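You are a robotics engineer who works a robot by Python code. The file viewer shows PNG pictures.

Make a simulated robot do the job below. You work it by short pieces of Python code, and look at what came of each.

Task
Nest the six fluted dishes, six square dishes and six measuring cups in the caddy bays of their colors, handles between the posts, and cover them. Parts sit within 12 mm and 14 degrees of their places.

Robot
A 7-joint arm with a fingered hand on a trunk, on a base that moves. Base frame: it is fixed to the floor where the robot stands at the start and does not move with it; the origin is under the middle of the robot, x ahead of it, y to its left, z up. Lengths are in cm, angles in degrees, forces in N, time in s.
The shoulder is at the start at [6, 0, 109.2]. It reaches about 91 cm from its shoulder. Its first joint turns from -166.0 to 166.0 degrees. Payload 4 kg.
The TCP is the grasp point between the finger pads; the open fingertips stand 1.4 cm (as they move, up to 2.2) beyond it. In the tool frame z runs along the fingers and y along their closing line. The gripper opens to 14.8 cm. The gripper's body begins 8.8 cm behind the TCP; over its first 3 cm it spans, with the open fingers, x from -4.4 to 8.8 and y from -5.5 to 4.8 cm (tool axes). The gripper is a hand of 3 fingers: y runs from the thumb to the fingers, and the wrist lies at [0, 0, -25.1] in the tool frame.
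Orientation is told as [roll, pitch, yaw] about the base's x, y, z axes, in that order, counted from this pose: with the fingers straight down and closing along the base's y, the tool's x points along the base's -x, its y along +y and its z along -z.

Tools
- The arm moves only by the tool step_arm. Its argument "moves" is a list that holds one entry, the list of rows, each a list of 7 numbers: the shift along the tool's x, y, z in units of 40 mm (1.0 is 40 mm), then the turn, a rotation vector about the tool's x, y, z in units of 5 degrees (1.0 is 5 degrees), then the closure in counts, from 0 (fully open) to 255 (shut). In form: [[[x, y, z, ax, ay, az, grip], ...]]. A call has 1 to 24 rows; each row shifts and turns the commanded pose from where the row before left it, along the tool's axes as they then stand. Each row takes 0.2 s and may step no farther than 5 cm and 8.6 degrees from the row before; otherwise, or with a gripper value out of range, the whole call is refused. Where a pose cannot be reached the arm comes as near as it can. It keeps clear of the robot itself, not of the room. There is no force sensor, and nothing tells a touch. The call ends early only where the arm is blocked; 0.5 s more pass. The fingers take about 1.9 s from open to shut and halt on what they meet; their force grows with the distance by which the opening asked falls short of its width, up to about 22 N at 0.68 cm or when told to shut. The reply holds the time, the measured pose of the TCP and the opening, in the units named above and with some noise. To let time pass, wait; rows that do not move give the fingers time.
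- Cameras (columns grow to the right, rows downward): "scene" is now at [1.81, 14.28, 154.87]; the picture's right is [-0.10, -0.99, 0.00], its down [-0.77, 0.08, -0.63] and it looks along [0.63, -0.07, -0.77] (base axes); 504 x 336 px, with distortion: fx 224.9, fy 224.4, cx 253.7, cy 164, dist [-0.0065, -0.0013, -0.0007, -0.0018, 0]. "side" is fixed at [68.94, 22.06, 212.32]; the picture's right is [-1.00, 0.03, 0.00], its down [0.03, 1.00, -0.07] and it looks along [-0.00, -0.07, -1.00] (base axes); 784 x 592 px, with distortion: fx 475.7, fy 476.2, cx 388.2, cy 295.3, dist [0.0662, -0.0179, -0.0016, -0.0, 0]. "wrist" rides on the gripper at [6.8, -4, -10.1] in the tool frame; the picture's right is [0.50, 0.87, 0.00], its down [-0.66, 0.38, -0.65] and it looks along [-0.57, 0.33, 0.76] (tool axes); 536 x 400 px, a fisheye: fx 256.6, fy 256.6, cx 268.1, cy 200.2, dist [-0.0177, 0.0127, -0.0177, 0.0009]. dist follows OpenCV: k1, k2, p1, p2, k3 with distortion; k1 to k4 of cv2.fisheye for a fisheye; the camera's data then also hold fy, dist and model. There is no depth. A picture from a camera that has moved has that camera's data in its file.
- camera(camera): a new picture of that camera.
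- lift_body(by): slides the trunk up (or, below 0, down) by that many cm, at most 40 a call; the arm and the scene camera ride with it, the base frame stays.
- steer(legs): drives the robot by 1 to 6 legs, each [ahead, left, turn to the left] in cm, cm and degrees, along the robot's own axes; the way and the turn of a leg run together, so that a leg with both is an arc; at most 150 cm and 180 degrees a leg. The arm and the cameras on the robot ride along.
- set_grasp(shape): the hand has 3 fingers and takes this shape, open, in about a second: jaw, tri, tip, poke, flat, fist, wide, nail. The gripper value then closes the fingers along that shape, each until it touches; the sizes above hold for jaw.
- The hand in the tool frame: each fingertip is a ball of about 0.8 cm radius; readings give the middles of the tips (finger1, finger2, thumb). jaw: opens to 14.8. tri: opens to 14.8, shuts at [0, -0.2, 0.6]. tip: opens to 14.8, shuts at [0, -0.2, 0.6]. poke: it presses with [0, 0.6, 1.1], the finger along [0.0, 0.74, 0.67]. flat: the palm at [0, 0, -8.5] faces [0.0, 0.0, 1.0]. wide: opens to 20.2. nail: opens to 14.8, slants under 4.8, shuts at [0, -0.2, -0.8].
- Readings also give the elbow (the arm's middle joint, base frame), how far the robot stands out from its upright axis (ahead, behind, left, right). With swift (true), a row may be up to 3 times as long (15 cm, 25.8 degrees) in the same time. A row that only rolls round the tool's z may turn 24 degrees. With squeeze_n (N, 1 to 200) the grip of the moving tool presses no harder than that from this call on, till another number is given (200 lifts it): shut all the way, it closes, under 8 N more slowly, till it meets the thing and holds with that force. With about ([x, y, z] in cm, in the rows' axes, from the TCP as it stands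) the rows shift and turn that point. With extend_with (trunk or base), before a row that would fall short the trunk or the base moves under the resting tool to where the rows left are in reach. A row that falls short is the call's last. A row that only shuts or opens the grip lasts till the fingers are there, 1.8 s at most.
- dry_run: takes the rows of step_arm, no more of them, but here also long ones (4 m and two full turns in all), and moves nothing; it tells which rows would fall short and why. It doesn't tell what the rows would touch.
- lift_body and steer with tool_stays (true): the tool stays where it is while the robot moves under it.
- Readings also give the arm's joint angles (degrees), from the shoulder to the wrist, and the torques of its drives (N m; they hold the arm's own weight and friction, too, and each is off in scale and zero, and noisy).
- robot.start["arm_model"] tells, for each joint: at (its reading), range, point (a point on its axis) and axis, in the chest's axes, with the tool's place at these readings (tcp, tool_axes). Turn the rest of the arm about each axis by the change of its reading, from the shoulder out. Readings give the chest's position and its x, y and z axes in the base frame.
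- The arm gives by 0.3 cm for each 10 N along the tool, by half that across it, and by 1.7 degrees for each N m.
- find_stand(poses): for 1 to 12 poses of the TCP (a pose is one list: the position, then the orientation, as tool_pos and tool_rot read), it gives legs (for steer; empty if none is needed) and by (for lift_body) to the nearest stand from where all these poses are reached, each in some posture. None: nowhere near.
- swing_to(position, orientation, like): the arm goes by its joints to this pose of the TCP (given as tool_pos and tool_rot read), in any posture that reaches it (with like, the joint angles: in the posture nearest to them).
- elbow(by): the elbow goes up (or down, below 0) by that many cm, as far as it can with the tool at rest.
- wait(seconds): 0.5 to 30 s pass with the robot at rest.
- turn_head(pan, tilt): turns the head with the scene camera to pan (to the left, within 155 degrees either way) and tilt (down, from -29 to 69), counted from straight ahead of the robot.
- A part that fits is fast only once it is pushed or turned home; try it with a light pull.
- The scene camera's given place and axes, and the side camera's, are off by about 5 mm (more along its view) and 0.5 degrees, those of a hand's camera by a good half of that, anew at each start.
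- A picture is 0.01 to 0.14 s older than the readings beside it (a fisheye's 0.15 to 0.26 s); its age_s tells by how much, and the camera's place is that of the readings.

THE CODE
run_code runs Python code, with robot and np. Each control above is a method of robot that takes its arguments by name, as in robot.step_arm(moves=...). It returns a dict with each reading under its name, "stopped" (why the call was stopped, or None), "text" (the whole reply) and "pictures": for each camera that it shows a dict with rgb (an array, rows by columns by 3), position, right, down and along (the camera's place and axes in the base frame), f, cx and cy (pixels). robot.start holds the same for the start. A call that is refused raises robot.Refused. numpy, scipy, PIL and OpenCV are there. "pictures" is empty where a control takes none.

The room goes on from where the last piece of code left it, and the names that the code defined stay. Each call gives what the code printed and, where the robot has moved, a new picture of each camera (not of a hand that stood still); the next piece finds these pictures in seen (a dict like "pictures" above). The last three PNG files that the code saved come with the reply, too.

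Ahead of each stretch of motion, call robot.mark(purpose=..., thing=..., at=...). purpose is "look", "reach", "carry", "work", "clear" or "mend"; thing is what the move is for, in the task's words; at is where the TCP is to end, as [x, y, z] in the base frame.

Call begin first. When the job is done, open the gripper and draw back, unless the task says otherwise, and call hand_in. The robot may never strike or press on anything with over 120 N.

Request:
begin()

```text
The code runs in /workdir/runs/start0.
time_s: 0.0
tool_pos: [31.4, -15.2, 120.23]
tool_rot: [0.0, 0.1, -0.1]
grip_width: 14.79
shape: jaw
fingertips: [[7.03, 4.1, 0.65], [-7.11, 4.19, 0.6], [0.0, -8.23, 0.65]]
joint angles: [-41.0, -22.4, -51.7, 103.1, -17.4, 91.2, -98.8]
joint torques: [-0.14, 1.43, 2.49, -6.36, -0.01, -0.05, 0.0]
elbow: [-0.19, -9.07, 141.31]
trunk travel left (down, up): [-52.7, 6.3]
robot x, y, heading: [-0.07, 0.1, 0.0]
stands out: [39.8, 28.5, 32.7, 26.1]
chest position: [-0.04, -0.06, 109.29]
chest axes: [[1.0, 0.0, 0.0], [0.0, 1.0, 0.0], [0.0, 0.0, 1.0]]
head pan, tilt: [-6.0, 50.6]
at 0 s; pictures: scene, wrist, side
```

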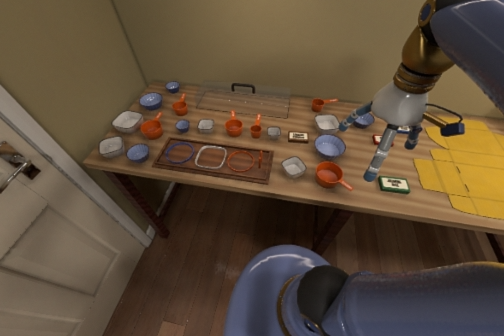

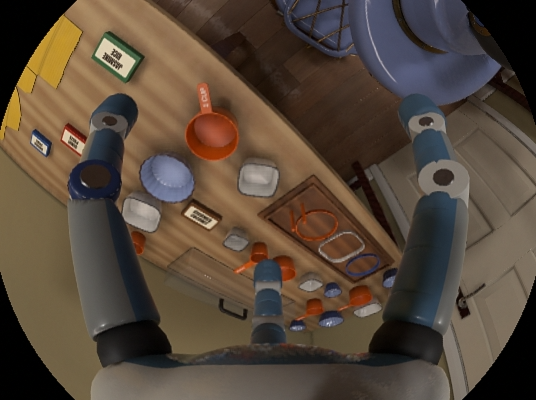

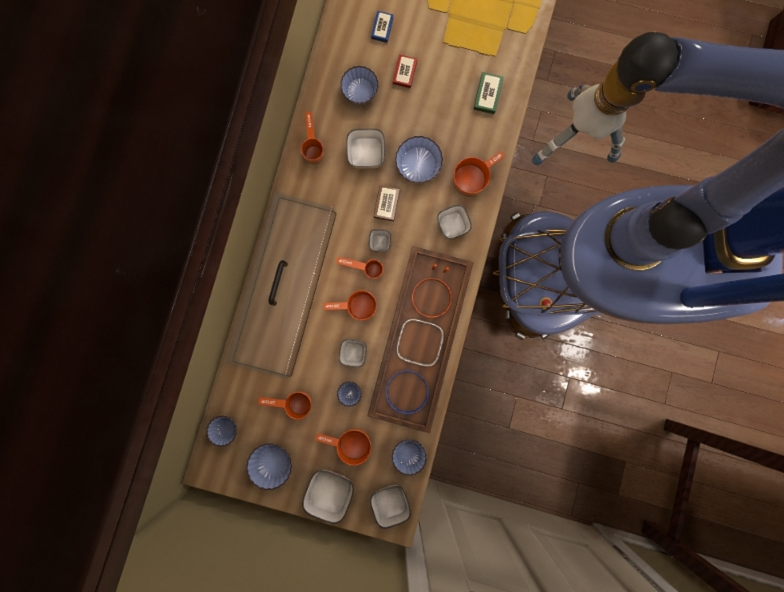

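```python
import cv2, json
from PIL import Image
print(robot.start.keys())
print(robot.start['arm_model'])
for k,p in robot.start['pictures'].items():
    print(k,{a:b for a,b in p.items() if a!='rgb'})
P0=robot.start['pictures']
def crop(p,box,s,name):
    im=p['rgb'] if isinstance(p,dict) else p
    x0,y0,x1,y1=box
    o=cv2.resize(im[y0:y1,x0:x1],None,fx=s,fy=s,interpolation=cv2.INTER_CUBIC)
    Image.fromarray(o).save(name)
crop(P0['side'],(180,260,480,560),4,'a.png')
crop(P0['side'],(260,30,540,310),4,'b.png')
crop(P0['scene'],(80,60,440,220),4,'c.png')
```

```text
dict_keys(['stopped', 'text', 'time_s', 'tool_pos', 'tool_rot', 'grip_width', 'shape', 'fingertips', 'joint angles', 'joint torques', 'elbow', 'trunk travel left (down, up)', 'robot x, y, heading', 'stands out', 'chest position', 'chest axes', 'head pan, tilt', 'pictures', 'arm_model'])
{'at': [-41.01, -22.4, -51.69, 103.05, -17.39, 91.22, -98.84], 'range': [[-164.0, 164.0], [-84.0, 118.0], [-147.0, 147.0], [2.0, 147.0], [-164.0, 164.0], [-115.0, 115.0], [-172.0, 172.0]], 'point': [[6.0, 0.0, -16.17], [6.0, 0.0, 0.02], [3.1, -2.53, 9.36], [-0.22, -9.21, 32.0], [9.77, -11.87, 35.71], [31.49, -15.25, 36.17], [31.49, -15.25, 29.17]], 'axis': [[0.0, 0.0, -1.0], [-0.6562, 0.7546, 0.0], [-0.2875, -0.2501, 0.9246], [0.1406, 0.9438, 0.299], [0.9879, -0.1539, 0.0213], [0.1539, 0.9881, 0.0002], [0.0, 0.0002, -1.0]], 'slides': [False, False, False, False, False, False, False], 'tcp': [31.49, -15.25, 11.11], 'tool_axes': [[-1.0, 0.0003, 0.0], [0.0003, 1.0, 0.0002], [0.0, 0.0002, -1.0]]}
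scene {'position': array([  1.81,  14.28, 154.87]), 'right': array([-0.1042, -0.9946,  0.    ]), 'down': array([-0.769 ,  0.0806, -0.6341]), 'along': array([ 0.6307, -0.0661, -0.7732]), 'f': 224.9, 'cx': 253.7, 'cy': 164.0, 'fy': 224.4, 'dist': array([-0.0065, -0.0013, -0.0007, -0.0018,  0.    ]), 'model': 'radial', 'age_s': 0.121}
wrist {'position': array([ 24.7 , -19.27, 130.28]), 'right': array([-4.989e-01,  8.666e-01,  4.000e-04]), 'down': array([0.6554, 0.377 , 0.6545]), 'along': array([ 0.5671,  0.3268, -0.7561]), 'f': 256.6, 'cx': 268.1, 'cy': 200.2, 'fy': 256.6, 'dist': array([-0.0177,  0.0127, -0.0177,  0.0009]), 'model': 'fisheye', 'age_s': 0.229}
side {'position': array([ 68.94,  22.06, 212.32]), 'right': array([-0.9996,  0.027 ,  0.    ]), 'down': array([ 0.0269,  0.9969, -0.0735]), 'along': array([-0.002 , -0.0735, -0.9973]), 'f': 475.7, 'cx': 388.2, 'cy': 295.3, 'fy': 476.2, 'dist': array([ 0.0662, -0.0179, -0.0016, -0.    ,  0.    ]), 'model': 'radial', 'age_s': 0.114}
at 0 s; pictures: a.png, b.png, c.png
```

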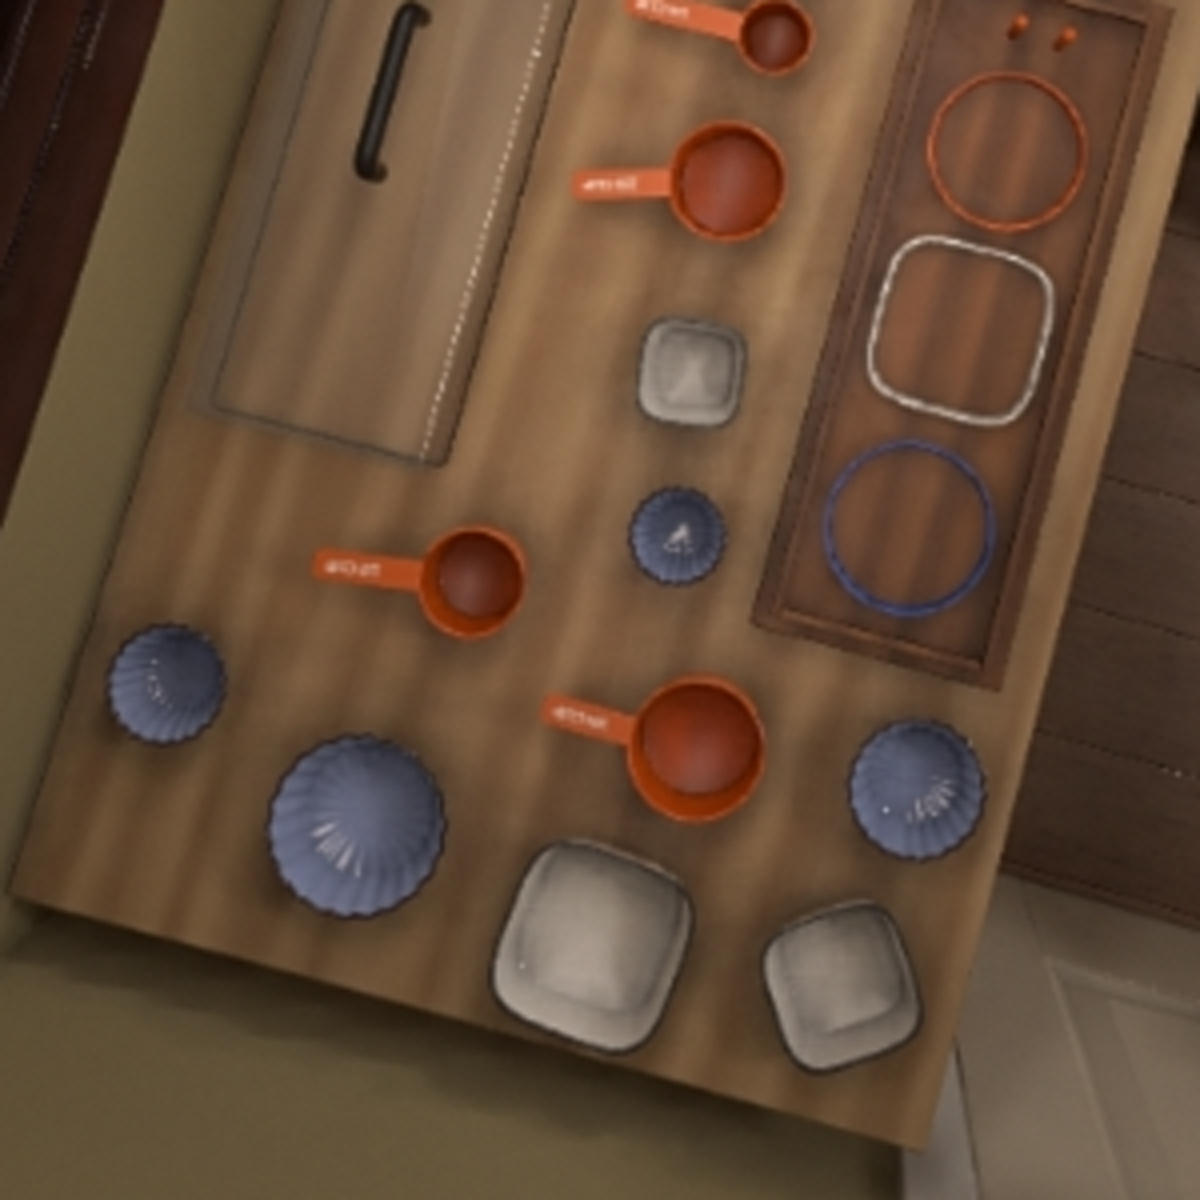

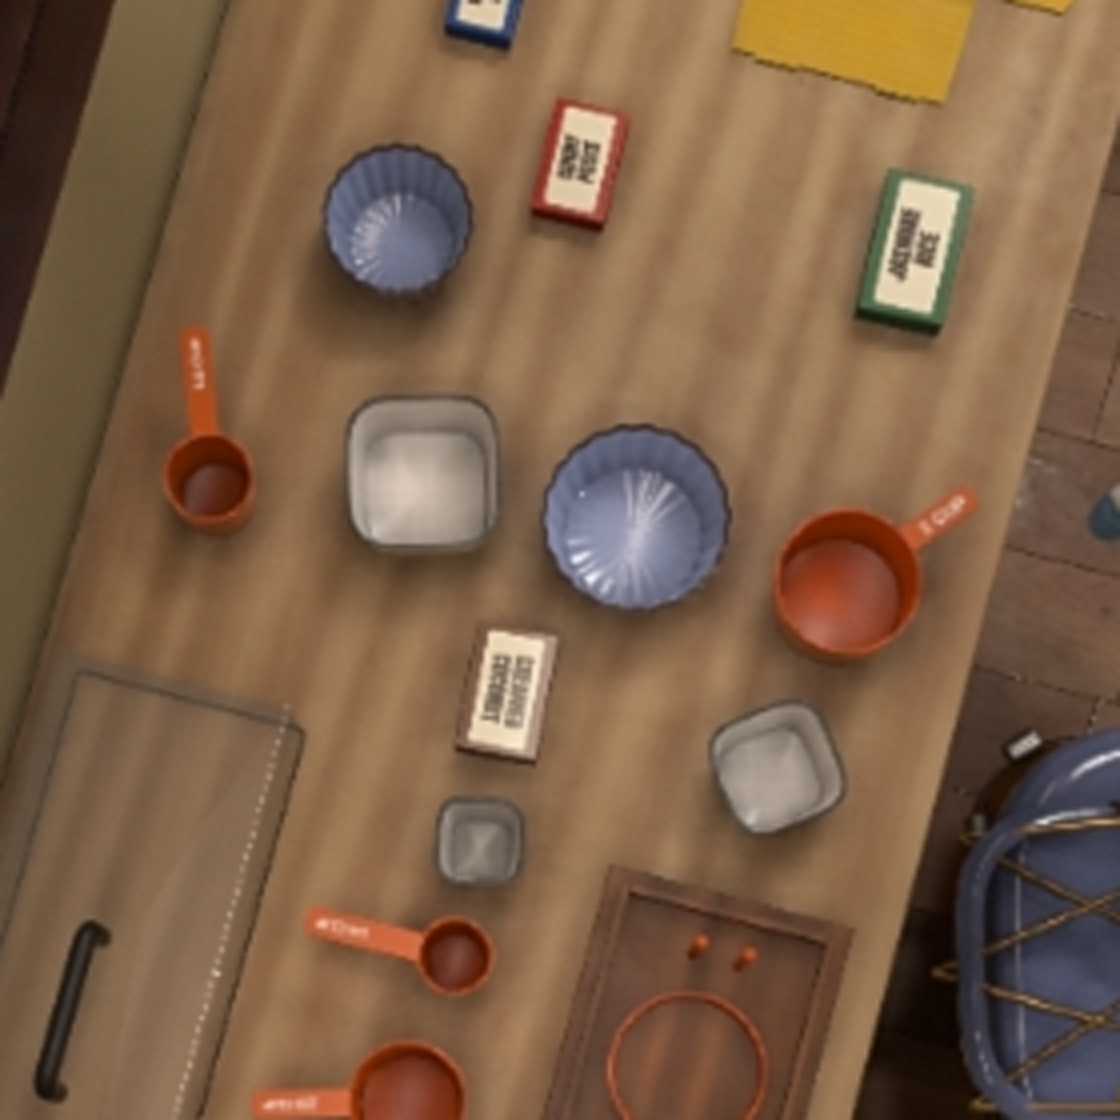

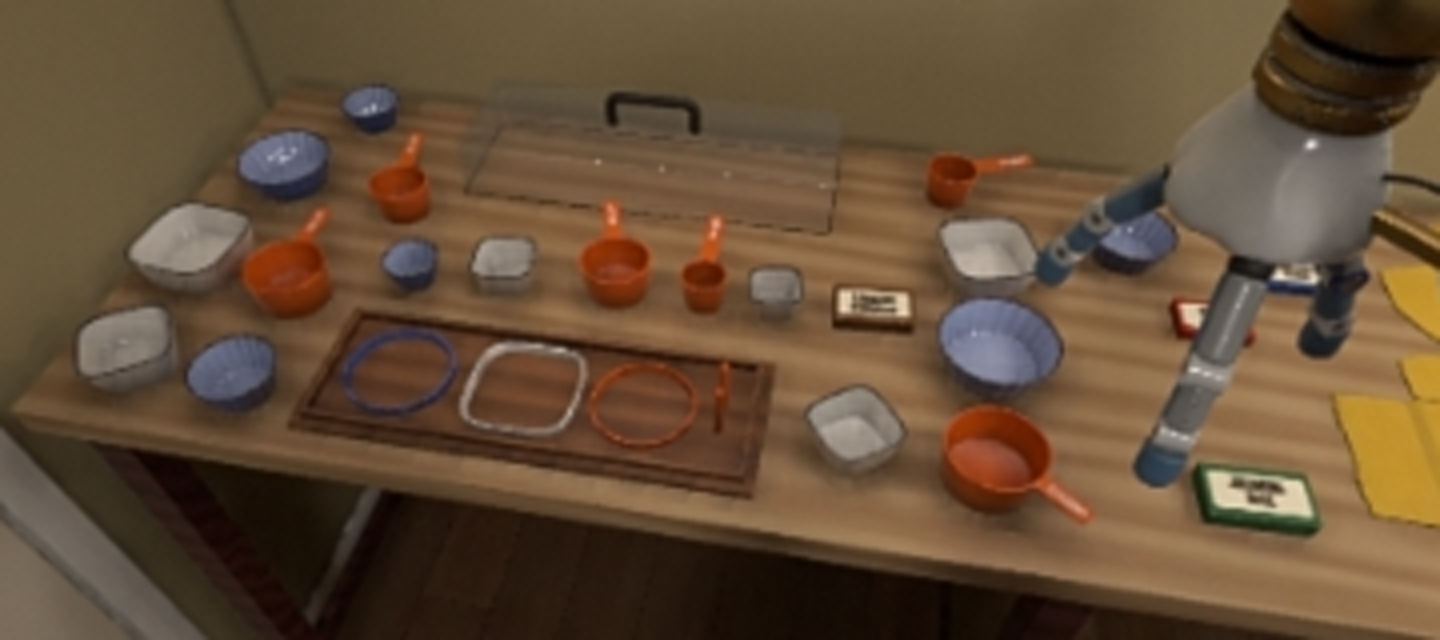

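```python
import time, datetime
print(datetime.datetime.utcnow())
def avgpic(cam,n=6):
    ps=[]
    for i in range(n):
        r=robot.camera(camera=cam); ps.append(r['pictures'][cam])
    q=dict(ps[-1]); q['rgbf']=np.mean([p['rgb'].astype(np.float32) for p in ps],0); q['rgb']=np.clip(q['rgbf']+.5,0,255).astype(np.uint8)
    for k in ['position','right','down','along']:
        q[k]=np.mean([p[k] for p in ps],0)
    return q,r
S0,r=avgpic('side',8); C0,r=avgpic('scene',8); W0,r=avgpic('wrist',8)
print(r['text'])
for q in (S0,C0,W0): print({a:b for a,b in q.items() if not a.startswith('rgb')})
crop(W0,(100,60,420,350),4,'a.png')
crop(C0,(80,70,260,200),8,'b.png')
crop(C0,(240,70,420,200),8,'c.png')
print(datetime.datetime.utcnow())
```

```text
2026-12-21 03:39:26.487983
taken
{'position': array([ 68.94,  22.06, 212.32]), 'right': array([-0.9996,  0.027 ,  0.    ]), 'down': array([ 0.0269,  0.9969, -0.0735]), 'along': array([-0.002 , -0.0735, -0.9973]), 'f': 475.7, 'cx': 388.2, 'cy': 295.3, 'fy': 476.2, 'dist': array([ 0.0662, -0.0179, -0.0016, -0.    ,  0.    ]), 'model': 'radial', 'age_s': 0.114}
{'position': array([  1.81,  14.28, 154.87]), 'right': array([-0.1042, -0.9946,  0.    ]), 'down': array([-0.769 ,  0.0806, -0.6341]), 'along': array([ 0.6307, -0.0661, -0.7732]), 'f': 224.9, 'cx': 253.7, 'cy': 164.0, 'fy': 224.4, 'dist': array([-0.0065, -0.0013, -0.0007, -0.0018,  0.    ]), 'model': 'radial', 'age_s': 0.121}
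{'position': array([ 24.7 , -19.27, 130.28]), 'right': array([-4.989e-01,  8.666e-01,  4.000e-04]), 'down': array([0.6554, 0.377 , 0.6545]), 'along': array([ 0.5671,  0.3268, -0.7561]), 'f': 256.6, 'cx': 268.1, 'cy': 200.2, 'fy': 256.6, 'dist': array([-0.0177,  0.0127, -0.0177,  0.0009]), 'model': 'fisheye', 'age_s': 0.229}
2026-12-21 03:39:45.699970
at 0 s; pictures: a.png, b.png, c.png
```

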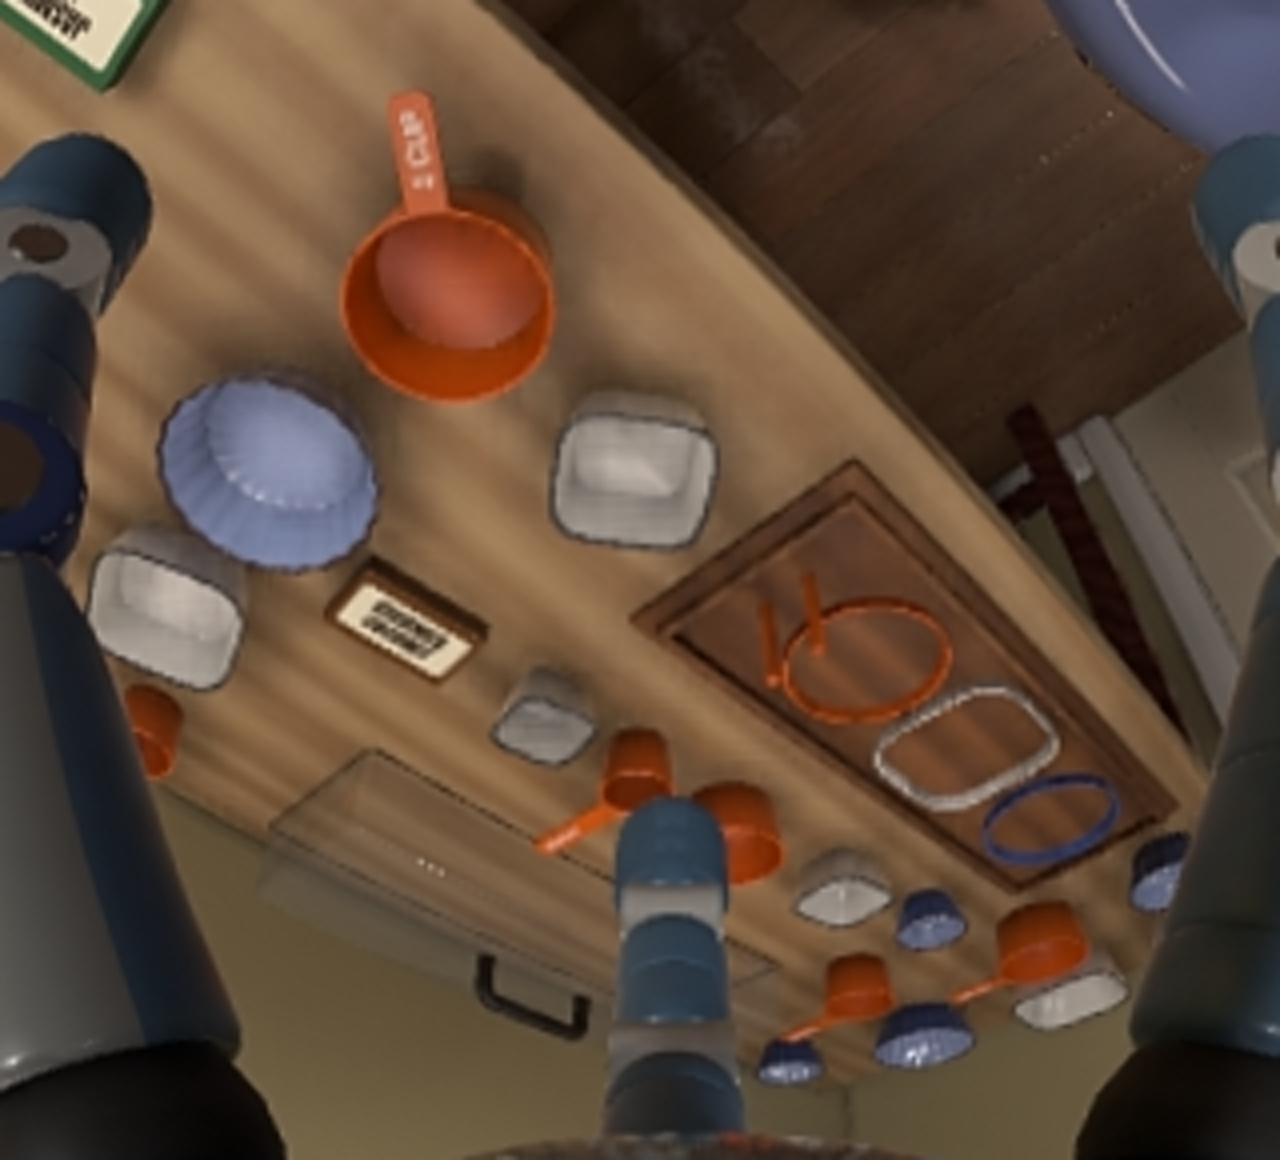

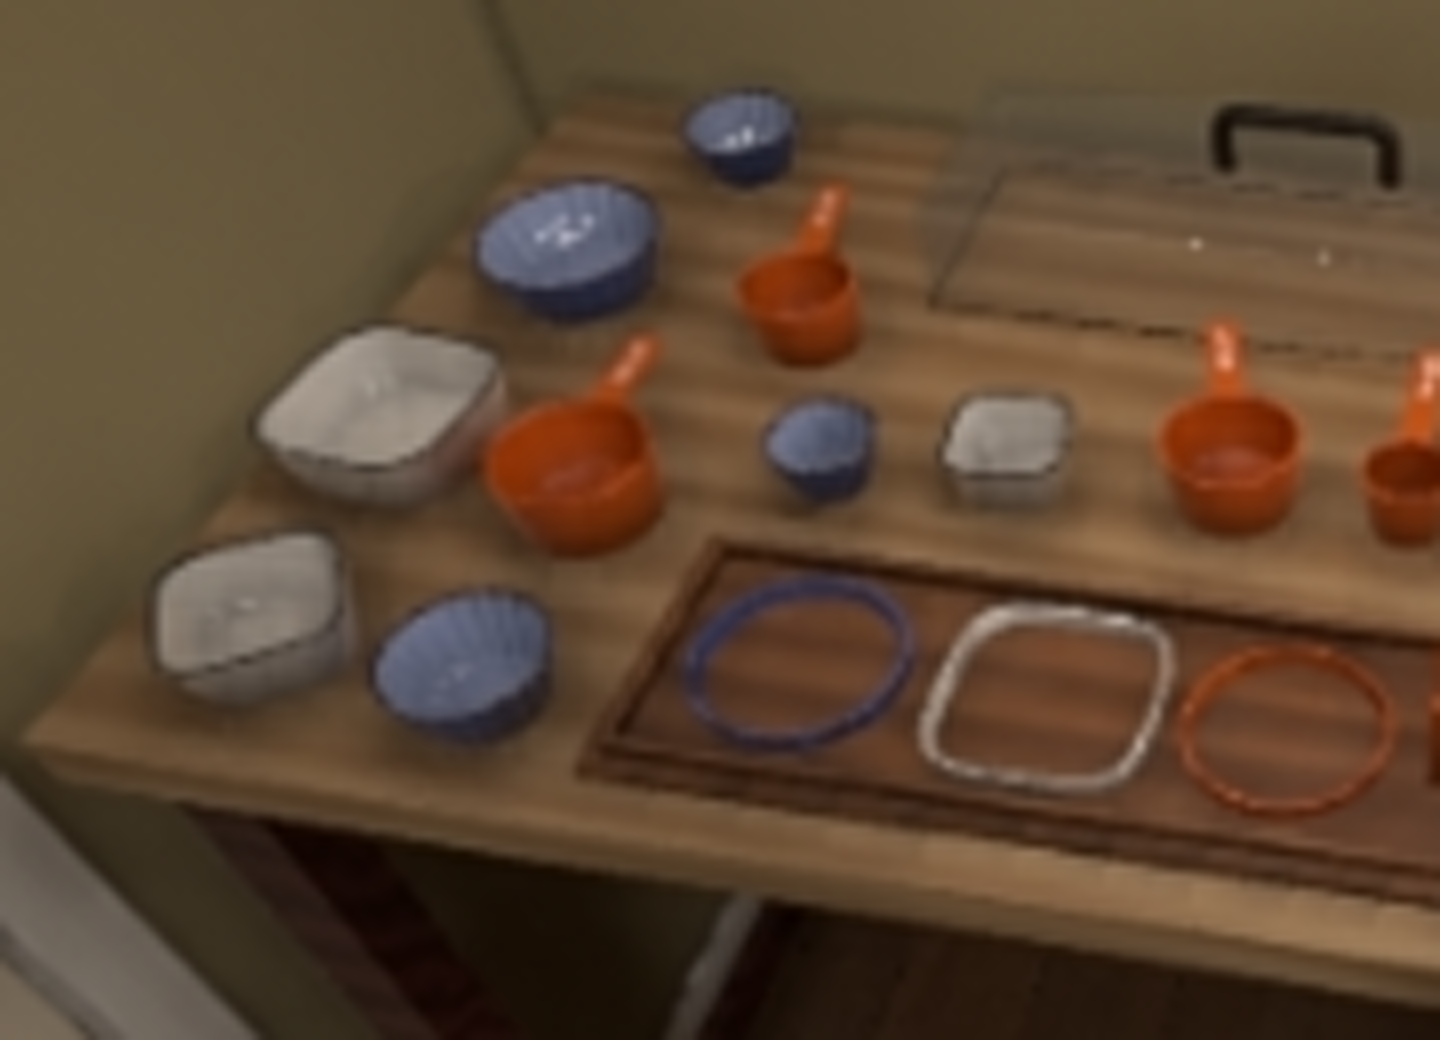

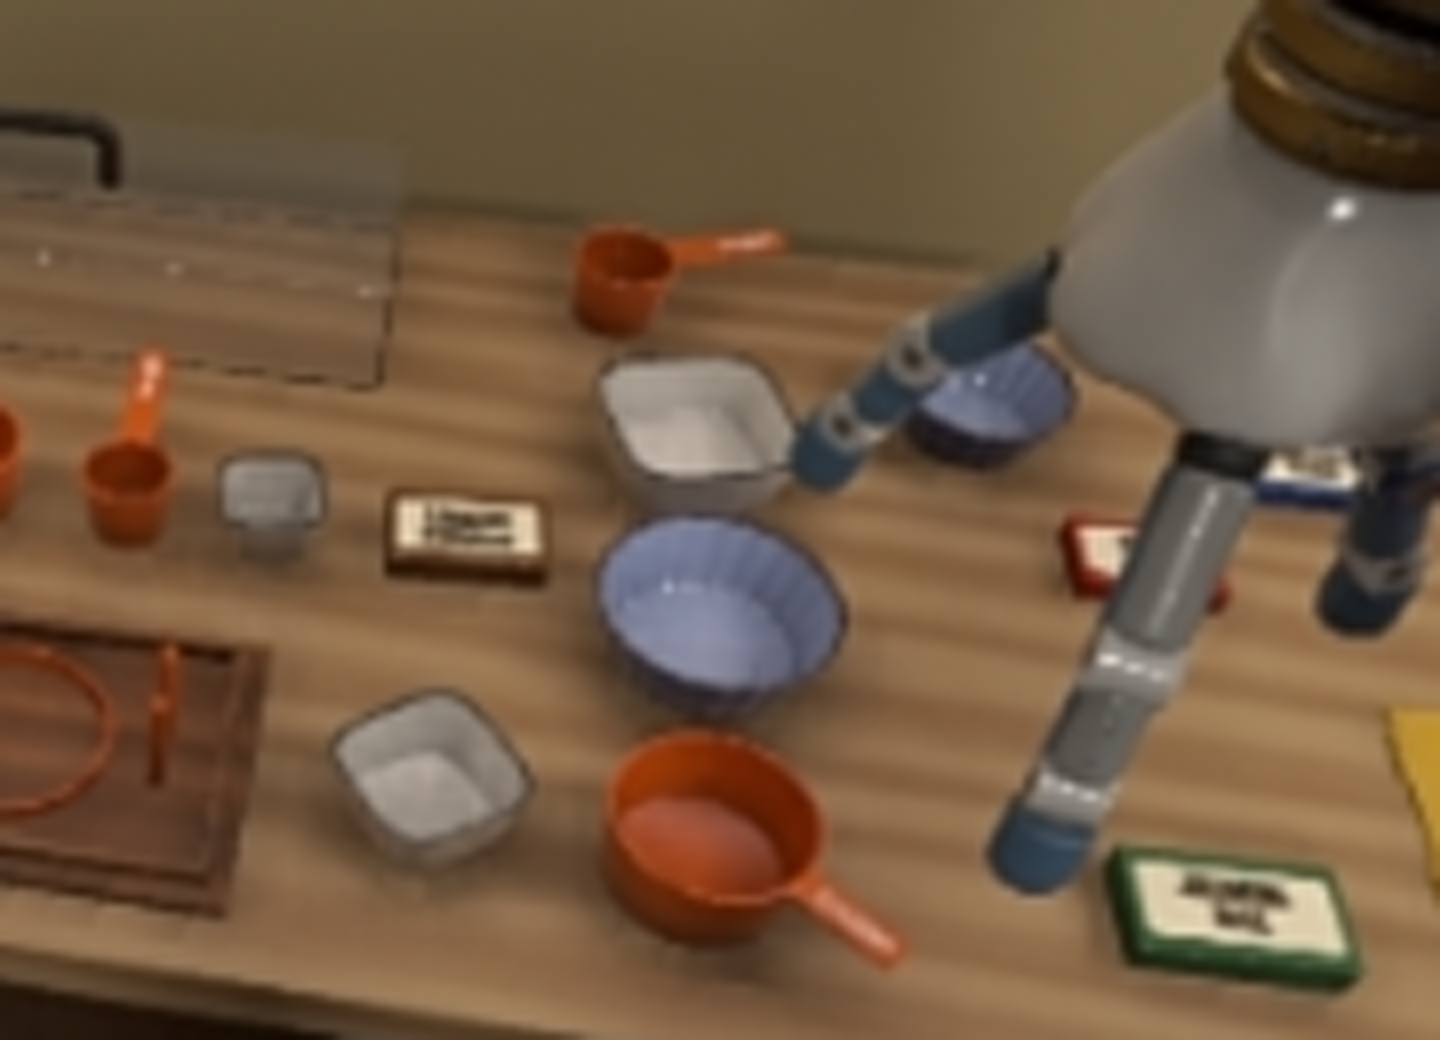

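```python
lib='''
import numpy as np, cv2
from PIL import Image
from scipy.spatial.transform import Rotation as Rot
from scipy.optimize import least_squares
def camR(p):
    R=np.array([p['right'],p['down'],p['along']],float)
    u,s,vt=np.linalg.svd(R); return u@vt
def proj(p,X):
    X=np.asarray(X,float); sh=X.shape[:-1]; X=X.reshape(-1,3)
    c=(X-p['position'])@camR(p).T
    d=p['dist']
    if p['model']=='fisheye':
        r=np.hypot(c[:,0],c[:,1])+1e-12; th=np.arctan2(r,c[:,2])
        td=th*(1+d[0]*th**2+d[1]*th**4+d[2]*th**6+d[3]*th**8)
        x=c[:,0]/r*td; y=c[:,1]/r*td
    else:
        a=c[:,0]/c[:,2]; b=c[:,1]/c[:,2]; r2=a*a+b*b
        k=1+d[0]*r2+d[1]*r2**2+d[4]*r2**3
        x=a*k+2*d[2]*a*b+d[3]*(r2+2*a*a); y=b*k+d[2]*(r2+2*b*b)+2*d[3]*a*b
    return np.stack([p['f']*x+p['cx'],p['fy']*y+p['cy']],-1).reshape(sh+(2,))
def ray(p,uv):
    uv=np.asarray(uv,float); sh=uv.shape[:-1]; uv=uv.reshape(-1,2)
    x=(uv[:,0]-p['cx'])/p['f']; y=(uv[:,1]-p['cy'])/p['fy']; d=p['dist']
    if p['model']=='fisheye':
        td=np.hypot(x,y)+1e-12; th=td.copy()
        for i in range(20): th=td/(1+d[0]*th**2+d[1]*th**4+d[2]*th**6+d[3]*th**8)
        c=np.stack([x/td*np.sin(th),y/td*np.sin(th),np.cos(th)],-1)
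    else:
        a=x.copy(); b=y.copy()
        for i in range(20):
            r2=a*a+b*b; k=1+d[0]*r2+d[1]*r2**2+d[4]*r2**3
            a,b=(x-2*d[2]*a*b-d[3]*(r2+2*a*a))/k,(y-d[2]*(r2+2*b*b)-2*d[3]*a*b)/k
        c=np.stack([a,b,np.ones_like(a)],-1); c/=np.linalg.norm(c,axis=1)[:,None]
    return (c@camR(p)).reshape(sh+(3,))
def onz(p,uv,z):
    d=ray(p,uv); t=(z-p['position'][2])/d[...,2]
    return p['position']+d*t[...,None]
def tri(obs):
    A=np.zeros((3,3)); b=np.zeros(3)
    for p,uv in obs:
        d=ray(p,uv); M=np.eye(3)-np.outer(d,d); A+=M; b+=M@p['position']
    X=np.linalg.solve(A,b)
    return X,[np.round(proj(p,X)-uv,1) for p,uv in obs]
def cp(box,s,X,Y): return np.array([box[0]+X/s-.5,box[1]+Y/s-.5])
'''
open('lib.py','w').write(lib); exec(lib)
sa=lambda X,Y:cp((180,260),4,X,Y); sb=lambda X,Y:cp((260,30),4,X,Y)
wa=lambda X,Y:cp((100,60),4,X,Y); cb=lambda X,Y:cp((80,70),8,X,Y); cc=lambda X,Y:cp((240,70),8,X,Y)
pts={
'cad_nr':[(S0,sb(853,930)),(C0,cc(225,912)),(W0,wa(856,459))],
'cad_fr':[(S0,sb(612,866)),(C0,cc(272,648)),(W0,wa(632,620))],
'cad_nl':[(S0,sa(999,689)),(C0,cb(578,770)),(W0,wa(1180,803))],
'cad_fl':[(S0,sa(752,623)),(C0,cb(716,538)),(W0,wa(1017,892))],
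'tab_nl':[(S0,sa(922,1150)),(C0,cb(22,738))],
'cov_nr':[(S0,sb(304,731)),(C0,cc(381,386)),(W0,wa(372,750))],
'cov_fr':[(S0,sb(79,671)),(C0,cc(399,222)),(W0,wa(270,828))],
'cov_nl':[(S0,sa(443,465)),(C0,cb(932,303)),(W0,wa(778,966))],
'cup1tip':[(S0,sb(974,495)),(C0,cc(899,956)),(W0,wa(409,92))],
'cup6tip':[(S0,sb(307,918)),(C0,cc(154,348)),(W0,wa(536,849))],
'post_n':[(S0,sb(748,955)),(C0,cc(160,703)),(W0,wa(819,650))],
'post_f':[(S0,sb(702,943)),(C0,cc(171,648)),(W0,wa(774,683))],
'cupc':[(S0,sb(848,580)),(C0,cc(716,817)),(W0,wa(448,303))],
'flc':[(S0,sb(637,516)),(C0,cc(721,605)),(W0,wa(269,474))],
'sq3':[(S0,sb(777,766)),(C0,cc(433,767)),(W0,wa(634,480))],
'sq6':[(S0,sb(480,841)),(C0,cc(272,491)),(W0,wa(545,731))],
}
for k,o in pts.items():
    X,e=tri(o); print(k,X.round(2),e, 'SC',tri(o[:2])[0].round(1), 'SW', tri([o[0],o[-1]])[0].round(1), 'CW', tri(o[1:])[0].round(1) if len(o)>2 else '')
```

```text
cad_nr [46.43  4.39 87.48] [array([-1.1, -1. ]), array([0.5, 1.6]), array([1.1, 2.5])] SC [46.4  4.7 88.6] SW [46.2  4.4 86.7] CW [46.8  4.3 87. ]
cad_fr [62.15 -0.27 87.64] [array([-0.9, -1. ]), array([0.4, 1.3]), array([1., 2.])] SC [62.   0.1 88.6] SW [62.  -0.3 87.1] CW [62.9 -0.3 86.9]
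cad_nl [59.34 47.81 87.34] [array([-1. , -1.7]), array([-0.7,  1.5]), array([-0. ,  1.5])] SC [59.3 47.7 88.2] SW [59.2 48.3 86.7] CW [59.3 47.4 87.5]
cad_fl [74.9  43.32 87.61] [array([-0.2, -1.2]), array([-0.7,  1. ]), array([-0.5,  1.1])] SC [74.9 43.2 88.2] SW [74.9 43.7 87.1] CW [74.5 42.8 88. ]
tab_nl [65.1  75.73 87.19] [array([-0.7, -1.6]), array([-1.2,  0.1])] SC [65.1 75.7 87.2] SW [65.1 75.7 87.2] CW 
cov_nr [82.28 -9.9  87.53] [array([-0.8, -1.2]), array([0.3, 0.9]), array([1.1, 1.2])] SC [82.  -9.5 88.3] SW [ 82.2 -10.   87.1] CW [ 83.6 -10.1  86.6]
cov_fr [ 97.06 -14.14  87.91] [array([-1. , -1.1]), array([0.5, 1.5]), array([1. , 2.1])] SC [ 96.5 -13.5  89.2] SW [ 97.1 -14.3  87.2] CW [100.  -14.6  86.2]
cov_nl [94.97 32.71 87.33] [array([-1.3, -1.3]), array([0.2, 0.7]), array([1.1, 0.7])] SC [94.5 32.8 88.1] SW [95.  32.8 87. ] CW [96.2 33.  86.6]
cup1tip [ 38.38 -22.73  91.95] [array([-0.6, -0.8]), array([1.5, 1.5]), array([2. , 3.8])] SC [ 38.5 -22.1  92.8] SW [ 38.1 -23.1  91.1] CW [ 38.8 -23.1  91.2]
cup6tip [82.14  3.2  91.2 ] [array([-1.5, -1. ]), array([0.9, 1.3]), array([1.8, 1.7])] SC [81.6  3.6 92.3] SW [82.   3.  90.7] CW [84.4  3.3 89.7]
post_n [54.12  6.62 93.47] [array([-1. , -1.1]), array([0.2, 1.3]), array([1. , 1.9])] SC [54.   6.9 94.4] SW [54.   6.6 93. ] CW [54.6  6.6 93.1]
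post_f [57.05  5.78 93.85] [array([-1.1, -1.3]), array([0.2, 1.4]), array([1.2, 1.9])] SC [56.9  6.1 94.8] SW [56.9  5.8 93.3] CW [57.6  5.7 93.4]
cupc [ 46.54 -17.62  91.39] [array([-0.6, -0.6]), array([1.1, 1.6]), array([1.2, 3.5])] SC [ 46.6 -17.   92.4] SW [ 46.3 -17.9  90.6] CW [ 47.2 -17.9  90.5]
flc [ 59.94 -22.37  90.71] [array([-0.6, -0.2]), array([1. , 1.2]), array([0.9, 2.5])] SC [ 59.9 -21.9  91.6] SW [ 59.8 -22.6  90.2] CW [ 61.2 -22.8  89.4]
sq3 [51.42 -5.9  90.48] [array([-0.8, -0.7]), array([0.7, 1.5]), array([1. , 2.7])] SC [51.4 -5.5 91.5] SW [51.2 -6.  89.9] CW [52.  -6.  89.8]
sq6 [70.81 -1.57 90.38] [array([-1. , -0.7]), array([0.6, 1.2]), array([1.1, 1.8])] SC [70.5 -1.2 91.3] SW [70.7 -1.7 89.9] CW [72.  -1.6 89.4]
at 0 s; pictures: none, as the robot has not moved
```

```python
R0=np.diag([-1.,1,-1])
def toolR(rot): return Rot.from_euler('xyz',rot,degrees=True).as_matrix()@R0
st=robot.start
Rt=toolR(st['tool_rot']); tips=np.array(st['tool_pos'])+np.array(st['fingertips'])@Rt.T
print(tips)
def over(p,box,s,name=None,curves=(),dots=(),gain=1.0):
    x0,y0,x1,y1=box
    o=cv2.resize(np.clip(p['rgb'][y0:y1,x0:x1]*gain,0,255).astype(np.uint8),None,fx=s,fy=s,interpolation=cv2.INTER_CUBIC).copy()
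    for c in curves:
        col=(0,255,0)
        if isinstance(c,tuple): c,col=c
        uv=(proj(p,c)-[x0,y0]+.5)*s-.5
        cv2.polylines(o,[np.round(uv*8).astype(np.int32)],False,col,1,cv2.LINE_AA,3)
    for d in dots:
        uv=(proj(p,d)-[x0,y0]+.5)*s-.5
        cv2.circle(o,tuple(np.round(uv*8).astype(int)),16,(255,0,255),-1,cv2.LINE_AA,3)
    if name: Image.fromarray(o).save(name)
    return o
def ball(p,c,r):
    d=c-p['position']; L=np.linalg.norm(d); d=d/L; a=np.cross(d,[0.3,0.5,0.1]); a/=np.linalg.norm(a); b=np.cross(d,a)
    t=np.linspace(0,2*np.pi,40)[:,None]; k=r/np.sqrt(1-(r/L)**2)
    return c+k*(np.cos(t)*a+np.sin(t)*b)
over(S0,(510,60,660,180),8,'a.png',[ball(S0,t,.8) for t in tips],gain=1.5)
over(C0,(320,70,470,200),8,'b.png',[ball(C0,t,.8) for t in tips],gain=1.5)
over(W0,(0,0,536,400),2.5,'c.png',[ball(W0,t,.8) for t in tips],gain=1.5)
```

```text
[[ 24.3760428  -11.08773462 119.59227065]
 [ 38.51624407 -11.02241382 119.61759163]
 [ 31.38450149 -23.42998548 119.58000099]]
at 0 s; pictures: a.png, b.png, c.png
```

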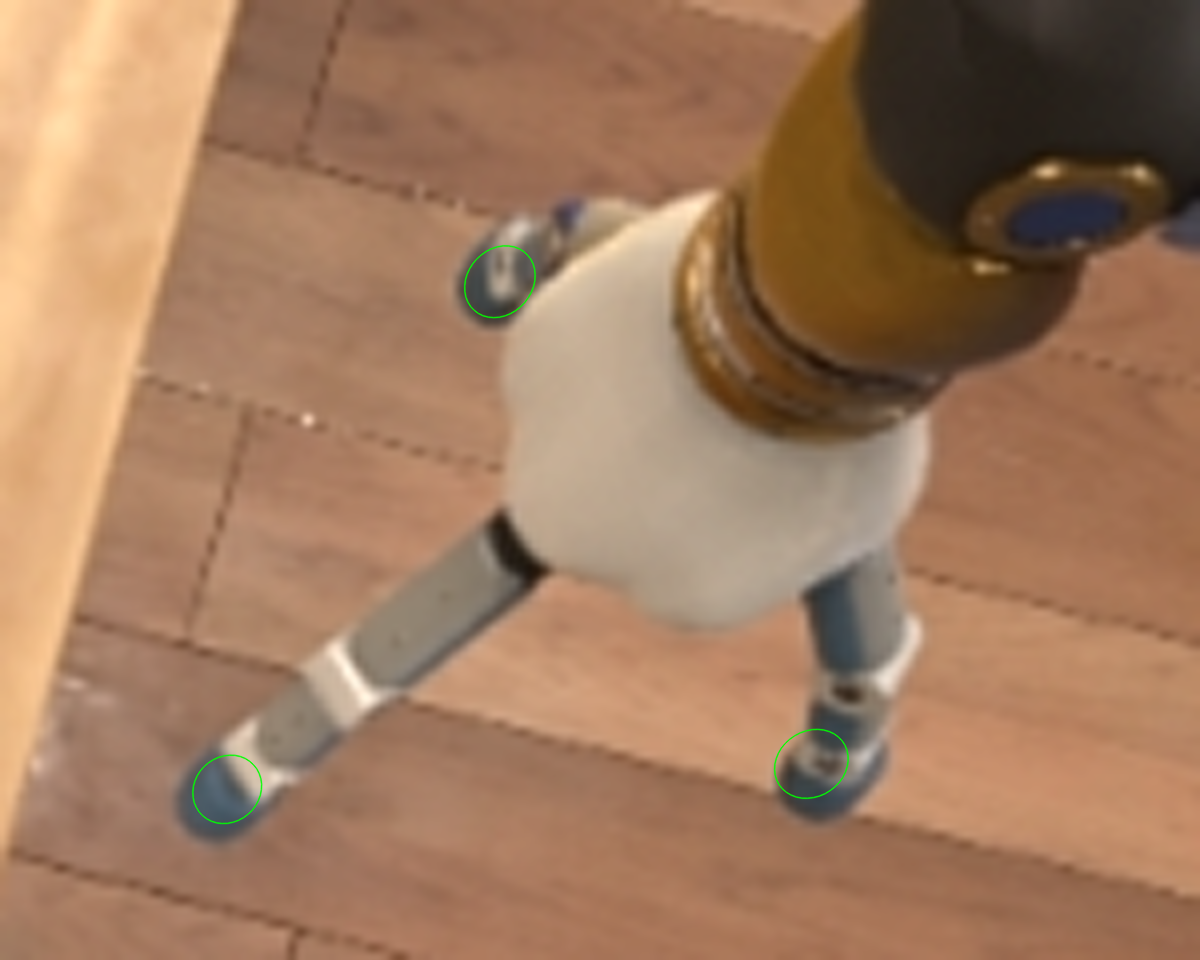

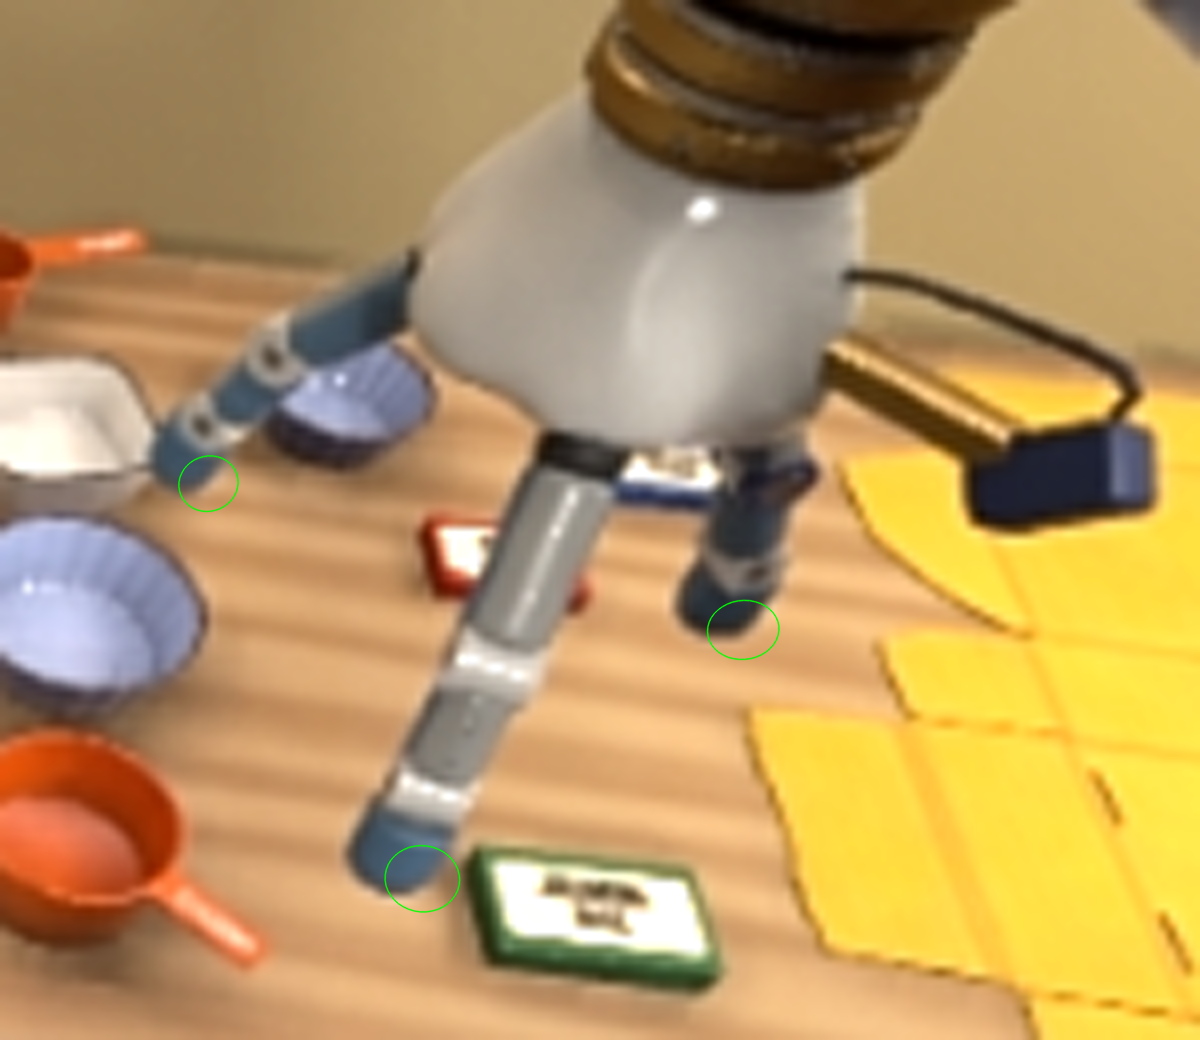

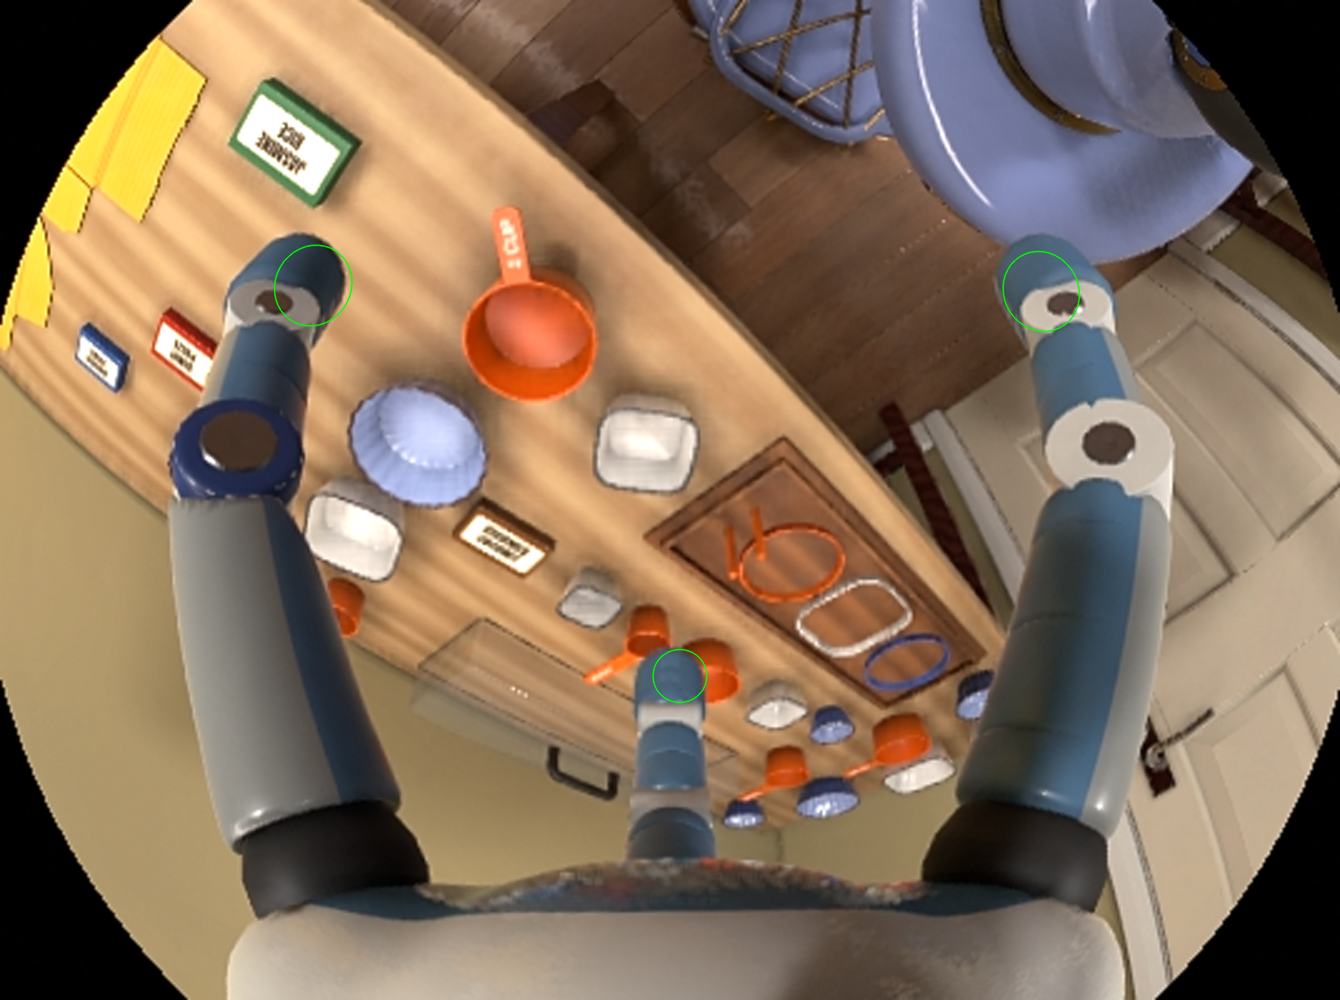

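```python
def adj(p,x):
    q=dict(p); R=camR(p); 
    Rn=Rot.from_rotvec(np.radians(x[3:6])).as_matrix()@R
    q['position']=p['position']+R.T@x[:3]; q['right'],q['down'],q['along']=Rn
    return q
cams={'S':S0,'C':C0,'W':W0}; cid={id(S0):0,id(C0):1,id(W0):2}
tipobs=[(0,0,cp((510,60),8,822,775)),(0,1,cp((510,60),8,220,797)),(0,2,cp((510,60),8,497,283)),
(1,0,cp((320,70),8,394,853)),(1,1,cp((320,70),8,185,458)),(1,2,cp((320,70),8,717,598)),
(2,0,cp((0,0),2.5,1040,282)),(2,1,cp((0,0),2.5,670,680)),(2,2,cp((0,0),2.5,302,282))]
keys=list(pts); X0=np.array([tri(pts[k])[0] for k in keys])
def res(x):
    cs=[adj(c,x[6*i:6*i+6]) for i,c in enumerate((S0,C0,W0))]; X=x[18:].reshape(-1,3); r=[]
    for j,k in enumerate(keys):
        for p,uv in pts[k]: r+=list((proj(cs[cid[id(p)]],X[j])-uv)/.45)
    for c,t,uv in tipobs: r+=list((proj(cs[c],tips[t])-uv)/[.8,.9,2.5][c])
    for i,s in enumerate((1,1,.55)): r+=list(x[6*i:6*i+6]/(np.array([.3,.3,.5,.3,.3,.3])*s*1.2))
    z=X[:,2]; r+=list((z[:4]-z[:4].mean())/.1); zz=z[[4,5,6,7]]; r+=list((zz-zz.mean())/.15)
    return np.array(r)
sol=least_squares(res,np.r_[np.zeros(18),X0.ravel()],loss='soft_l1')
print(sol.cost, sol.x[:18].reshape(3,6).round(2))
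for k,X in zip(keys,sol.x[18:].reshape(-1,3)): print(k,X.round(2))
dS,dC,dW=sol.x[:18].reshape(3,6)
S1_,C1_,W1_=adj(S0,dS),adj(C0,dC),adj(W0,dW)
cov=np.linalg.inv(sol.jac.T@sol.jac); print(np.sqrt(np.diag(cov))[18:24])
XX=dict(zip(keys,sol.x[18:].reshape(-1,3)))
d=(XX['cad_nl']+XX['cad_fl']-XX['cad_nr']-XX['cad_fr']); A=np.degrees(np.arctan2(-d[0],d[1])); print(A)
```

```text
19.584247551956196 [[ 0.22 -0.22  0.48 -0.06  0.06 -0.01]
 [ 0.27  0.14 -0.78  0.57  0.02 -0.3 ]
 [ 0.15  0.05  0.2  -0.09 -0.14 -0.12]]
cad_nr [46.09  4.27 87.12]
cad_fr [61.84 -0.4  87.17]
cad_nl [59.02 47.75 87.14]
cad_fl [74.73 43.24 87.16]
tab_nl [64.81 75.6  86.96]
cov_nr [ 82.   -10.03  87.05]
cov_fr [ 96.83 -14.36  87.09]
cov_nl [94.55 32.59 87.02]
cup1tip [ 38.1  -23.03  91.18]
cup6tip [81.73  3.02 90.78]
post_n [53.81  6.5  93.16]
post_f [56.74  5.64 93.52]
cupc [ 46.23 -17.81  90.8 ]
flc [ 59.66 -22.55  90.18]
sq3 [51.09 -6.03 90.07]
sq6 [70.46 -1.74 89.99]
[0.20067877 0.18346283 0.3509143  0.28159945 0.18377852 0.35549264]
-16.504157698335206
at 0 s; pictures: none, as the robot has not moved
```

```python
from scipy.ndimage import map_coordinates, gaussian_filter
A=-16.5; U=np.array([np.cos(np.radians(A)),np.sin(np.radians(A)),0]); V=np.array([-U[1],U[0],0]); Z=np.array([0,0,1.])
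def uv2w(u,v,z): return np.asarray(u)[...,None]*U+np.asarray(v)[...,None]*V+np.asarray(z)[...,None]*Z
def w2uv(X): X=np.asarray(X,float); return np.array([X[...,:2]@U[:2],X[...,:2]@V[:2]]).T
def rect(p,u0,u1,v0,v1,z,s,name=None,grid=10,gain=1.3):
    uu,vv=np.meshgrid(u1-(np.arange(int((u1-u0)*s))+.5)/s,v1-(np.arange(int((v1-v0)*s))+.5)/s,indexing='ij')
    q=proj(p,uv2w(uu,vv,np.full_like(uu,z))).astype(np.float32)
    o=cv2.remap(np.clip(p['rgb']*gain,0,255).astype(np.uint8),q[...,0],q[...,1],cv2.INTER_CUBIC)
    if grid:
        for u in np.arange(np.ceil(u0/grid)*grid,u1,grid):
            y=int((u1-u)*s); o[y,::4]=(255,255,255); cv2.putText(o,'%g'%u,(2,y-2),0,.45,(255,255,0),1)
        for v in np.arange(np.ceil(v0/grid)*grid,v1,grid):
            x=int((v1-v)*s); o[::4,x]=(255,255,255); cv2.putText(o,'%g'%v,(x+2,12),0,.45,(255,255,0),1)
    if name: Image.fromarray(o).save(name)
    return o
rect(S1_,15,110,-35,100,90.3,11,'a.png')
rect(C1_,15,110,-35,100,86.9,11,'b.png')
```

```text
at 0 s; pictures: a.png, b.png
```

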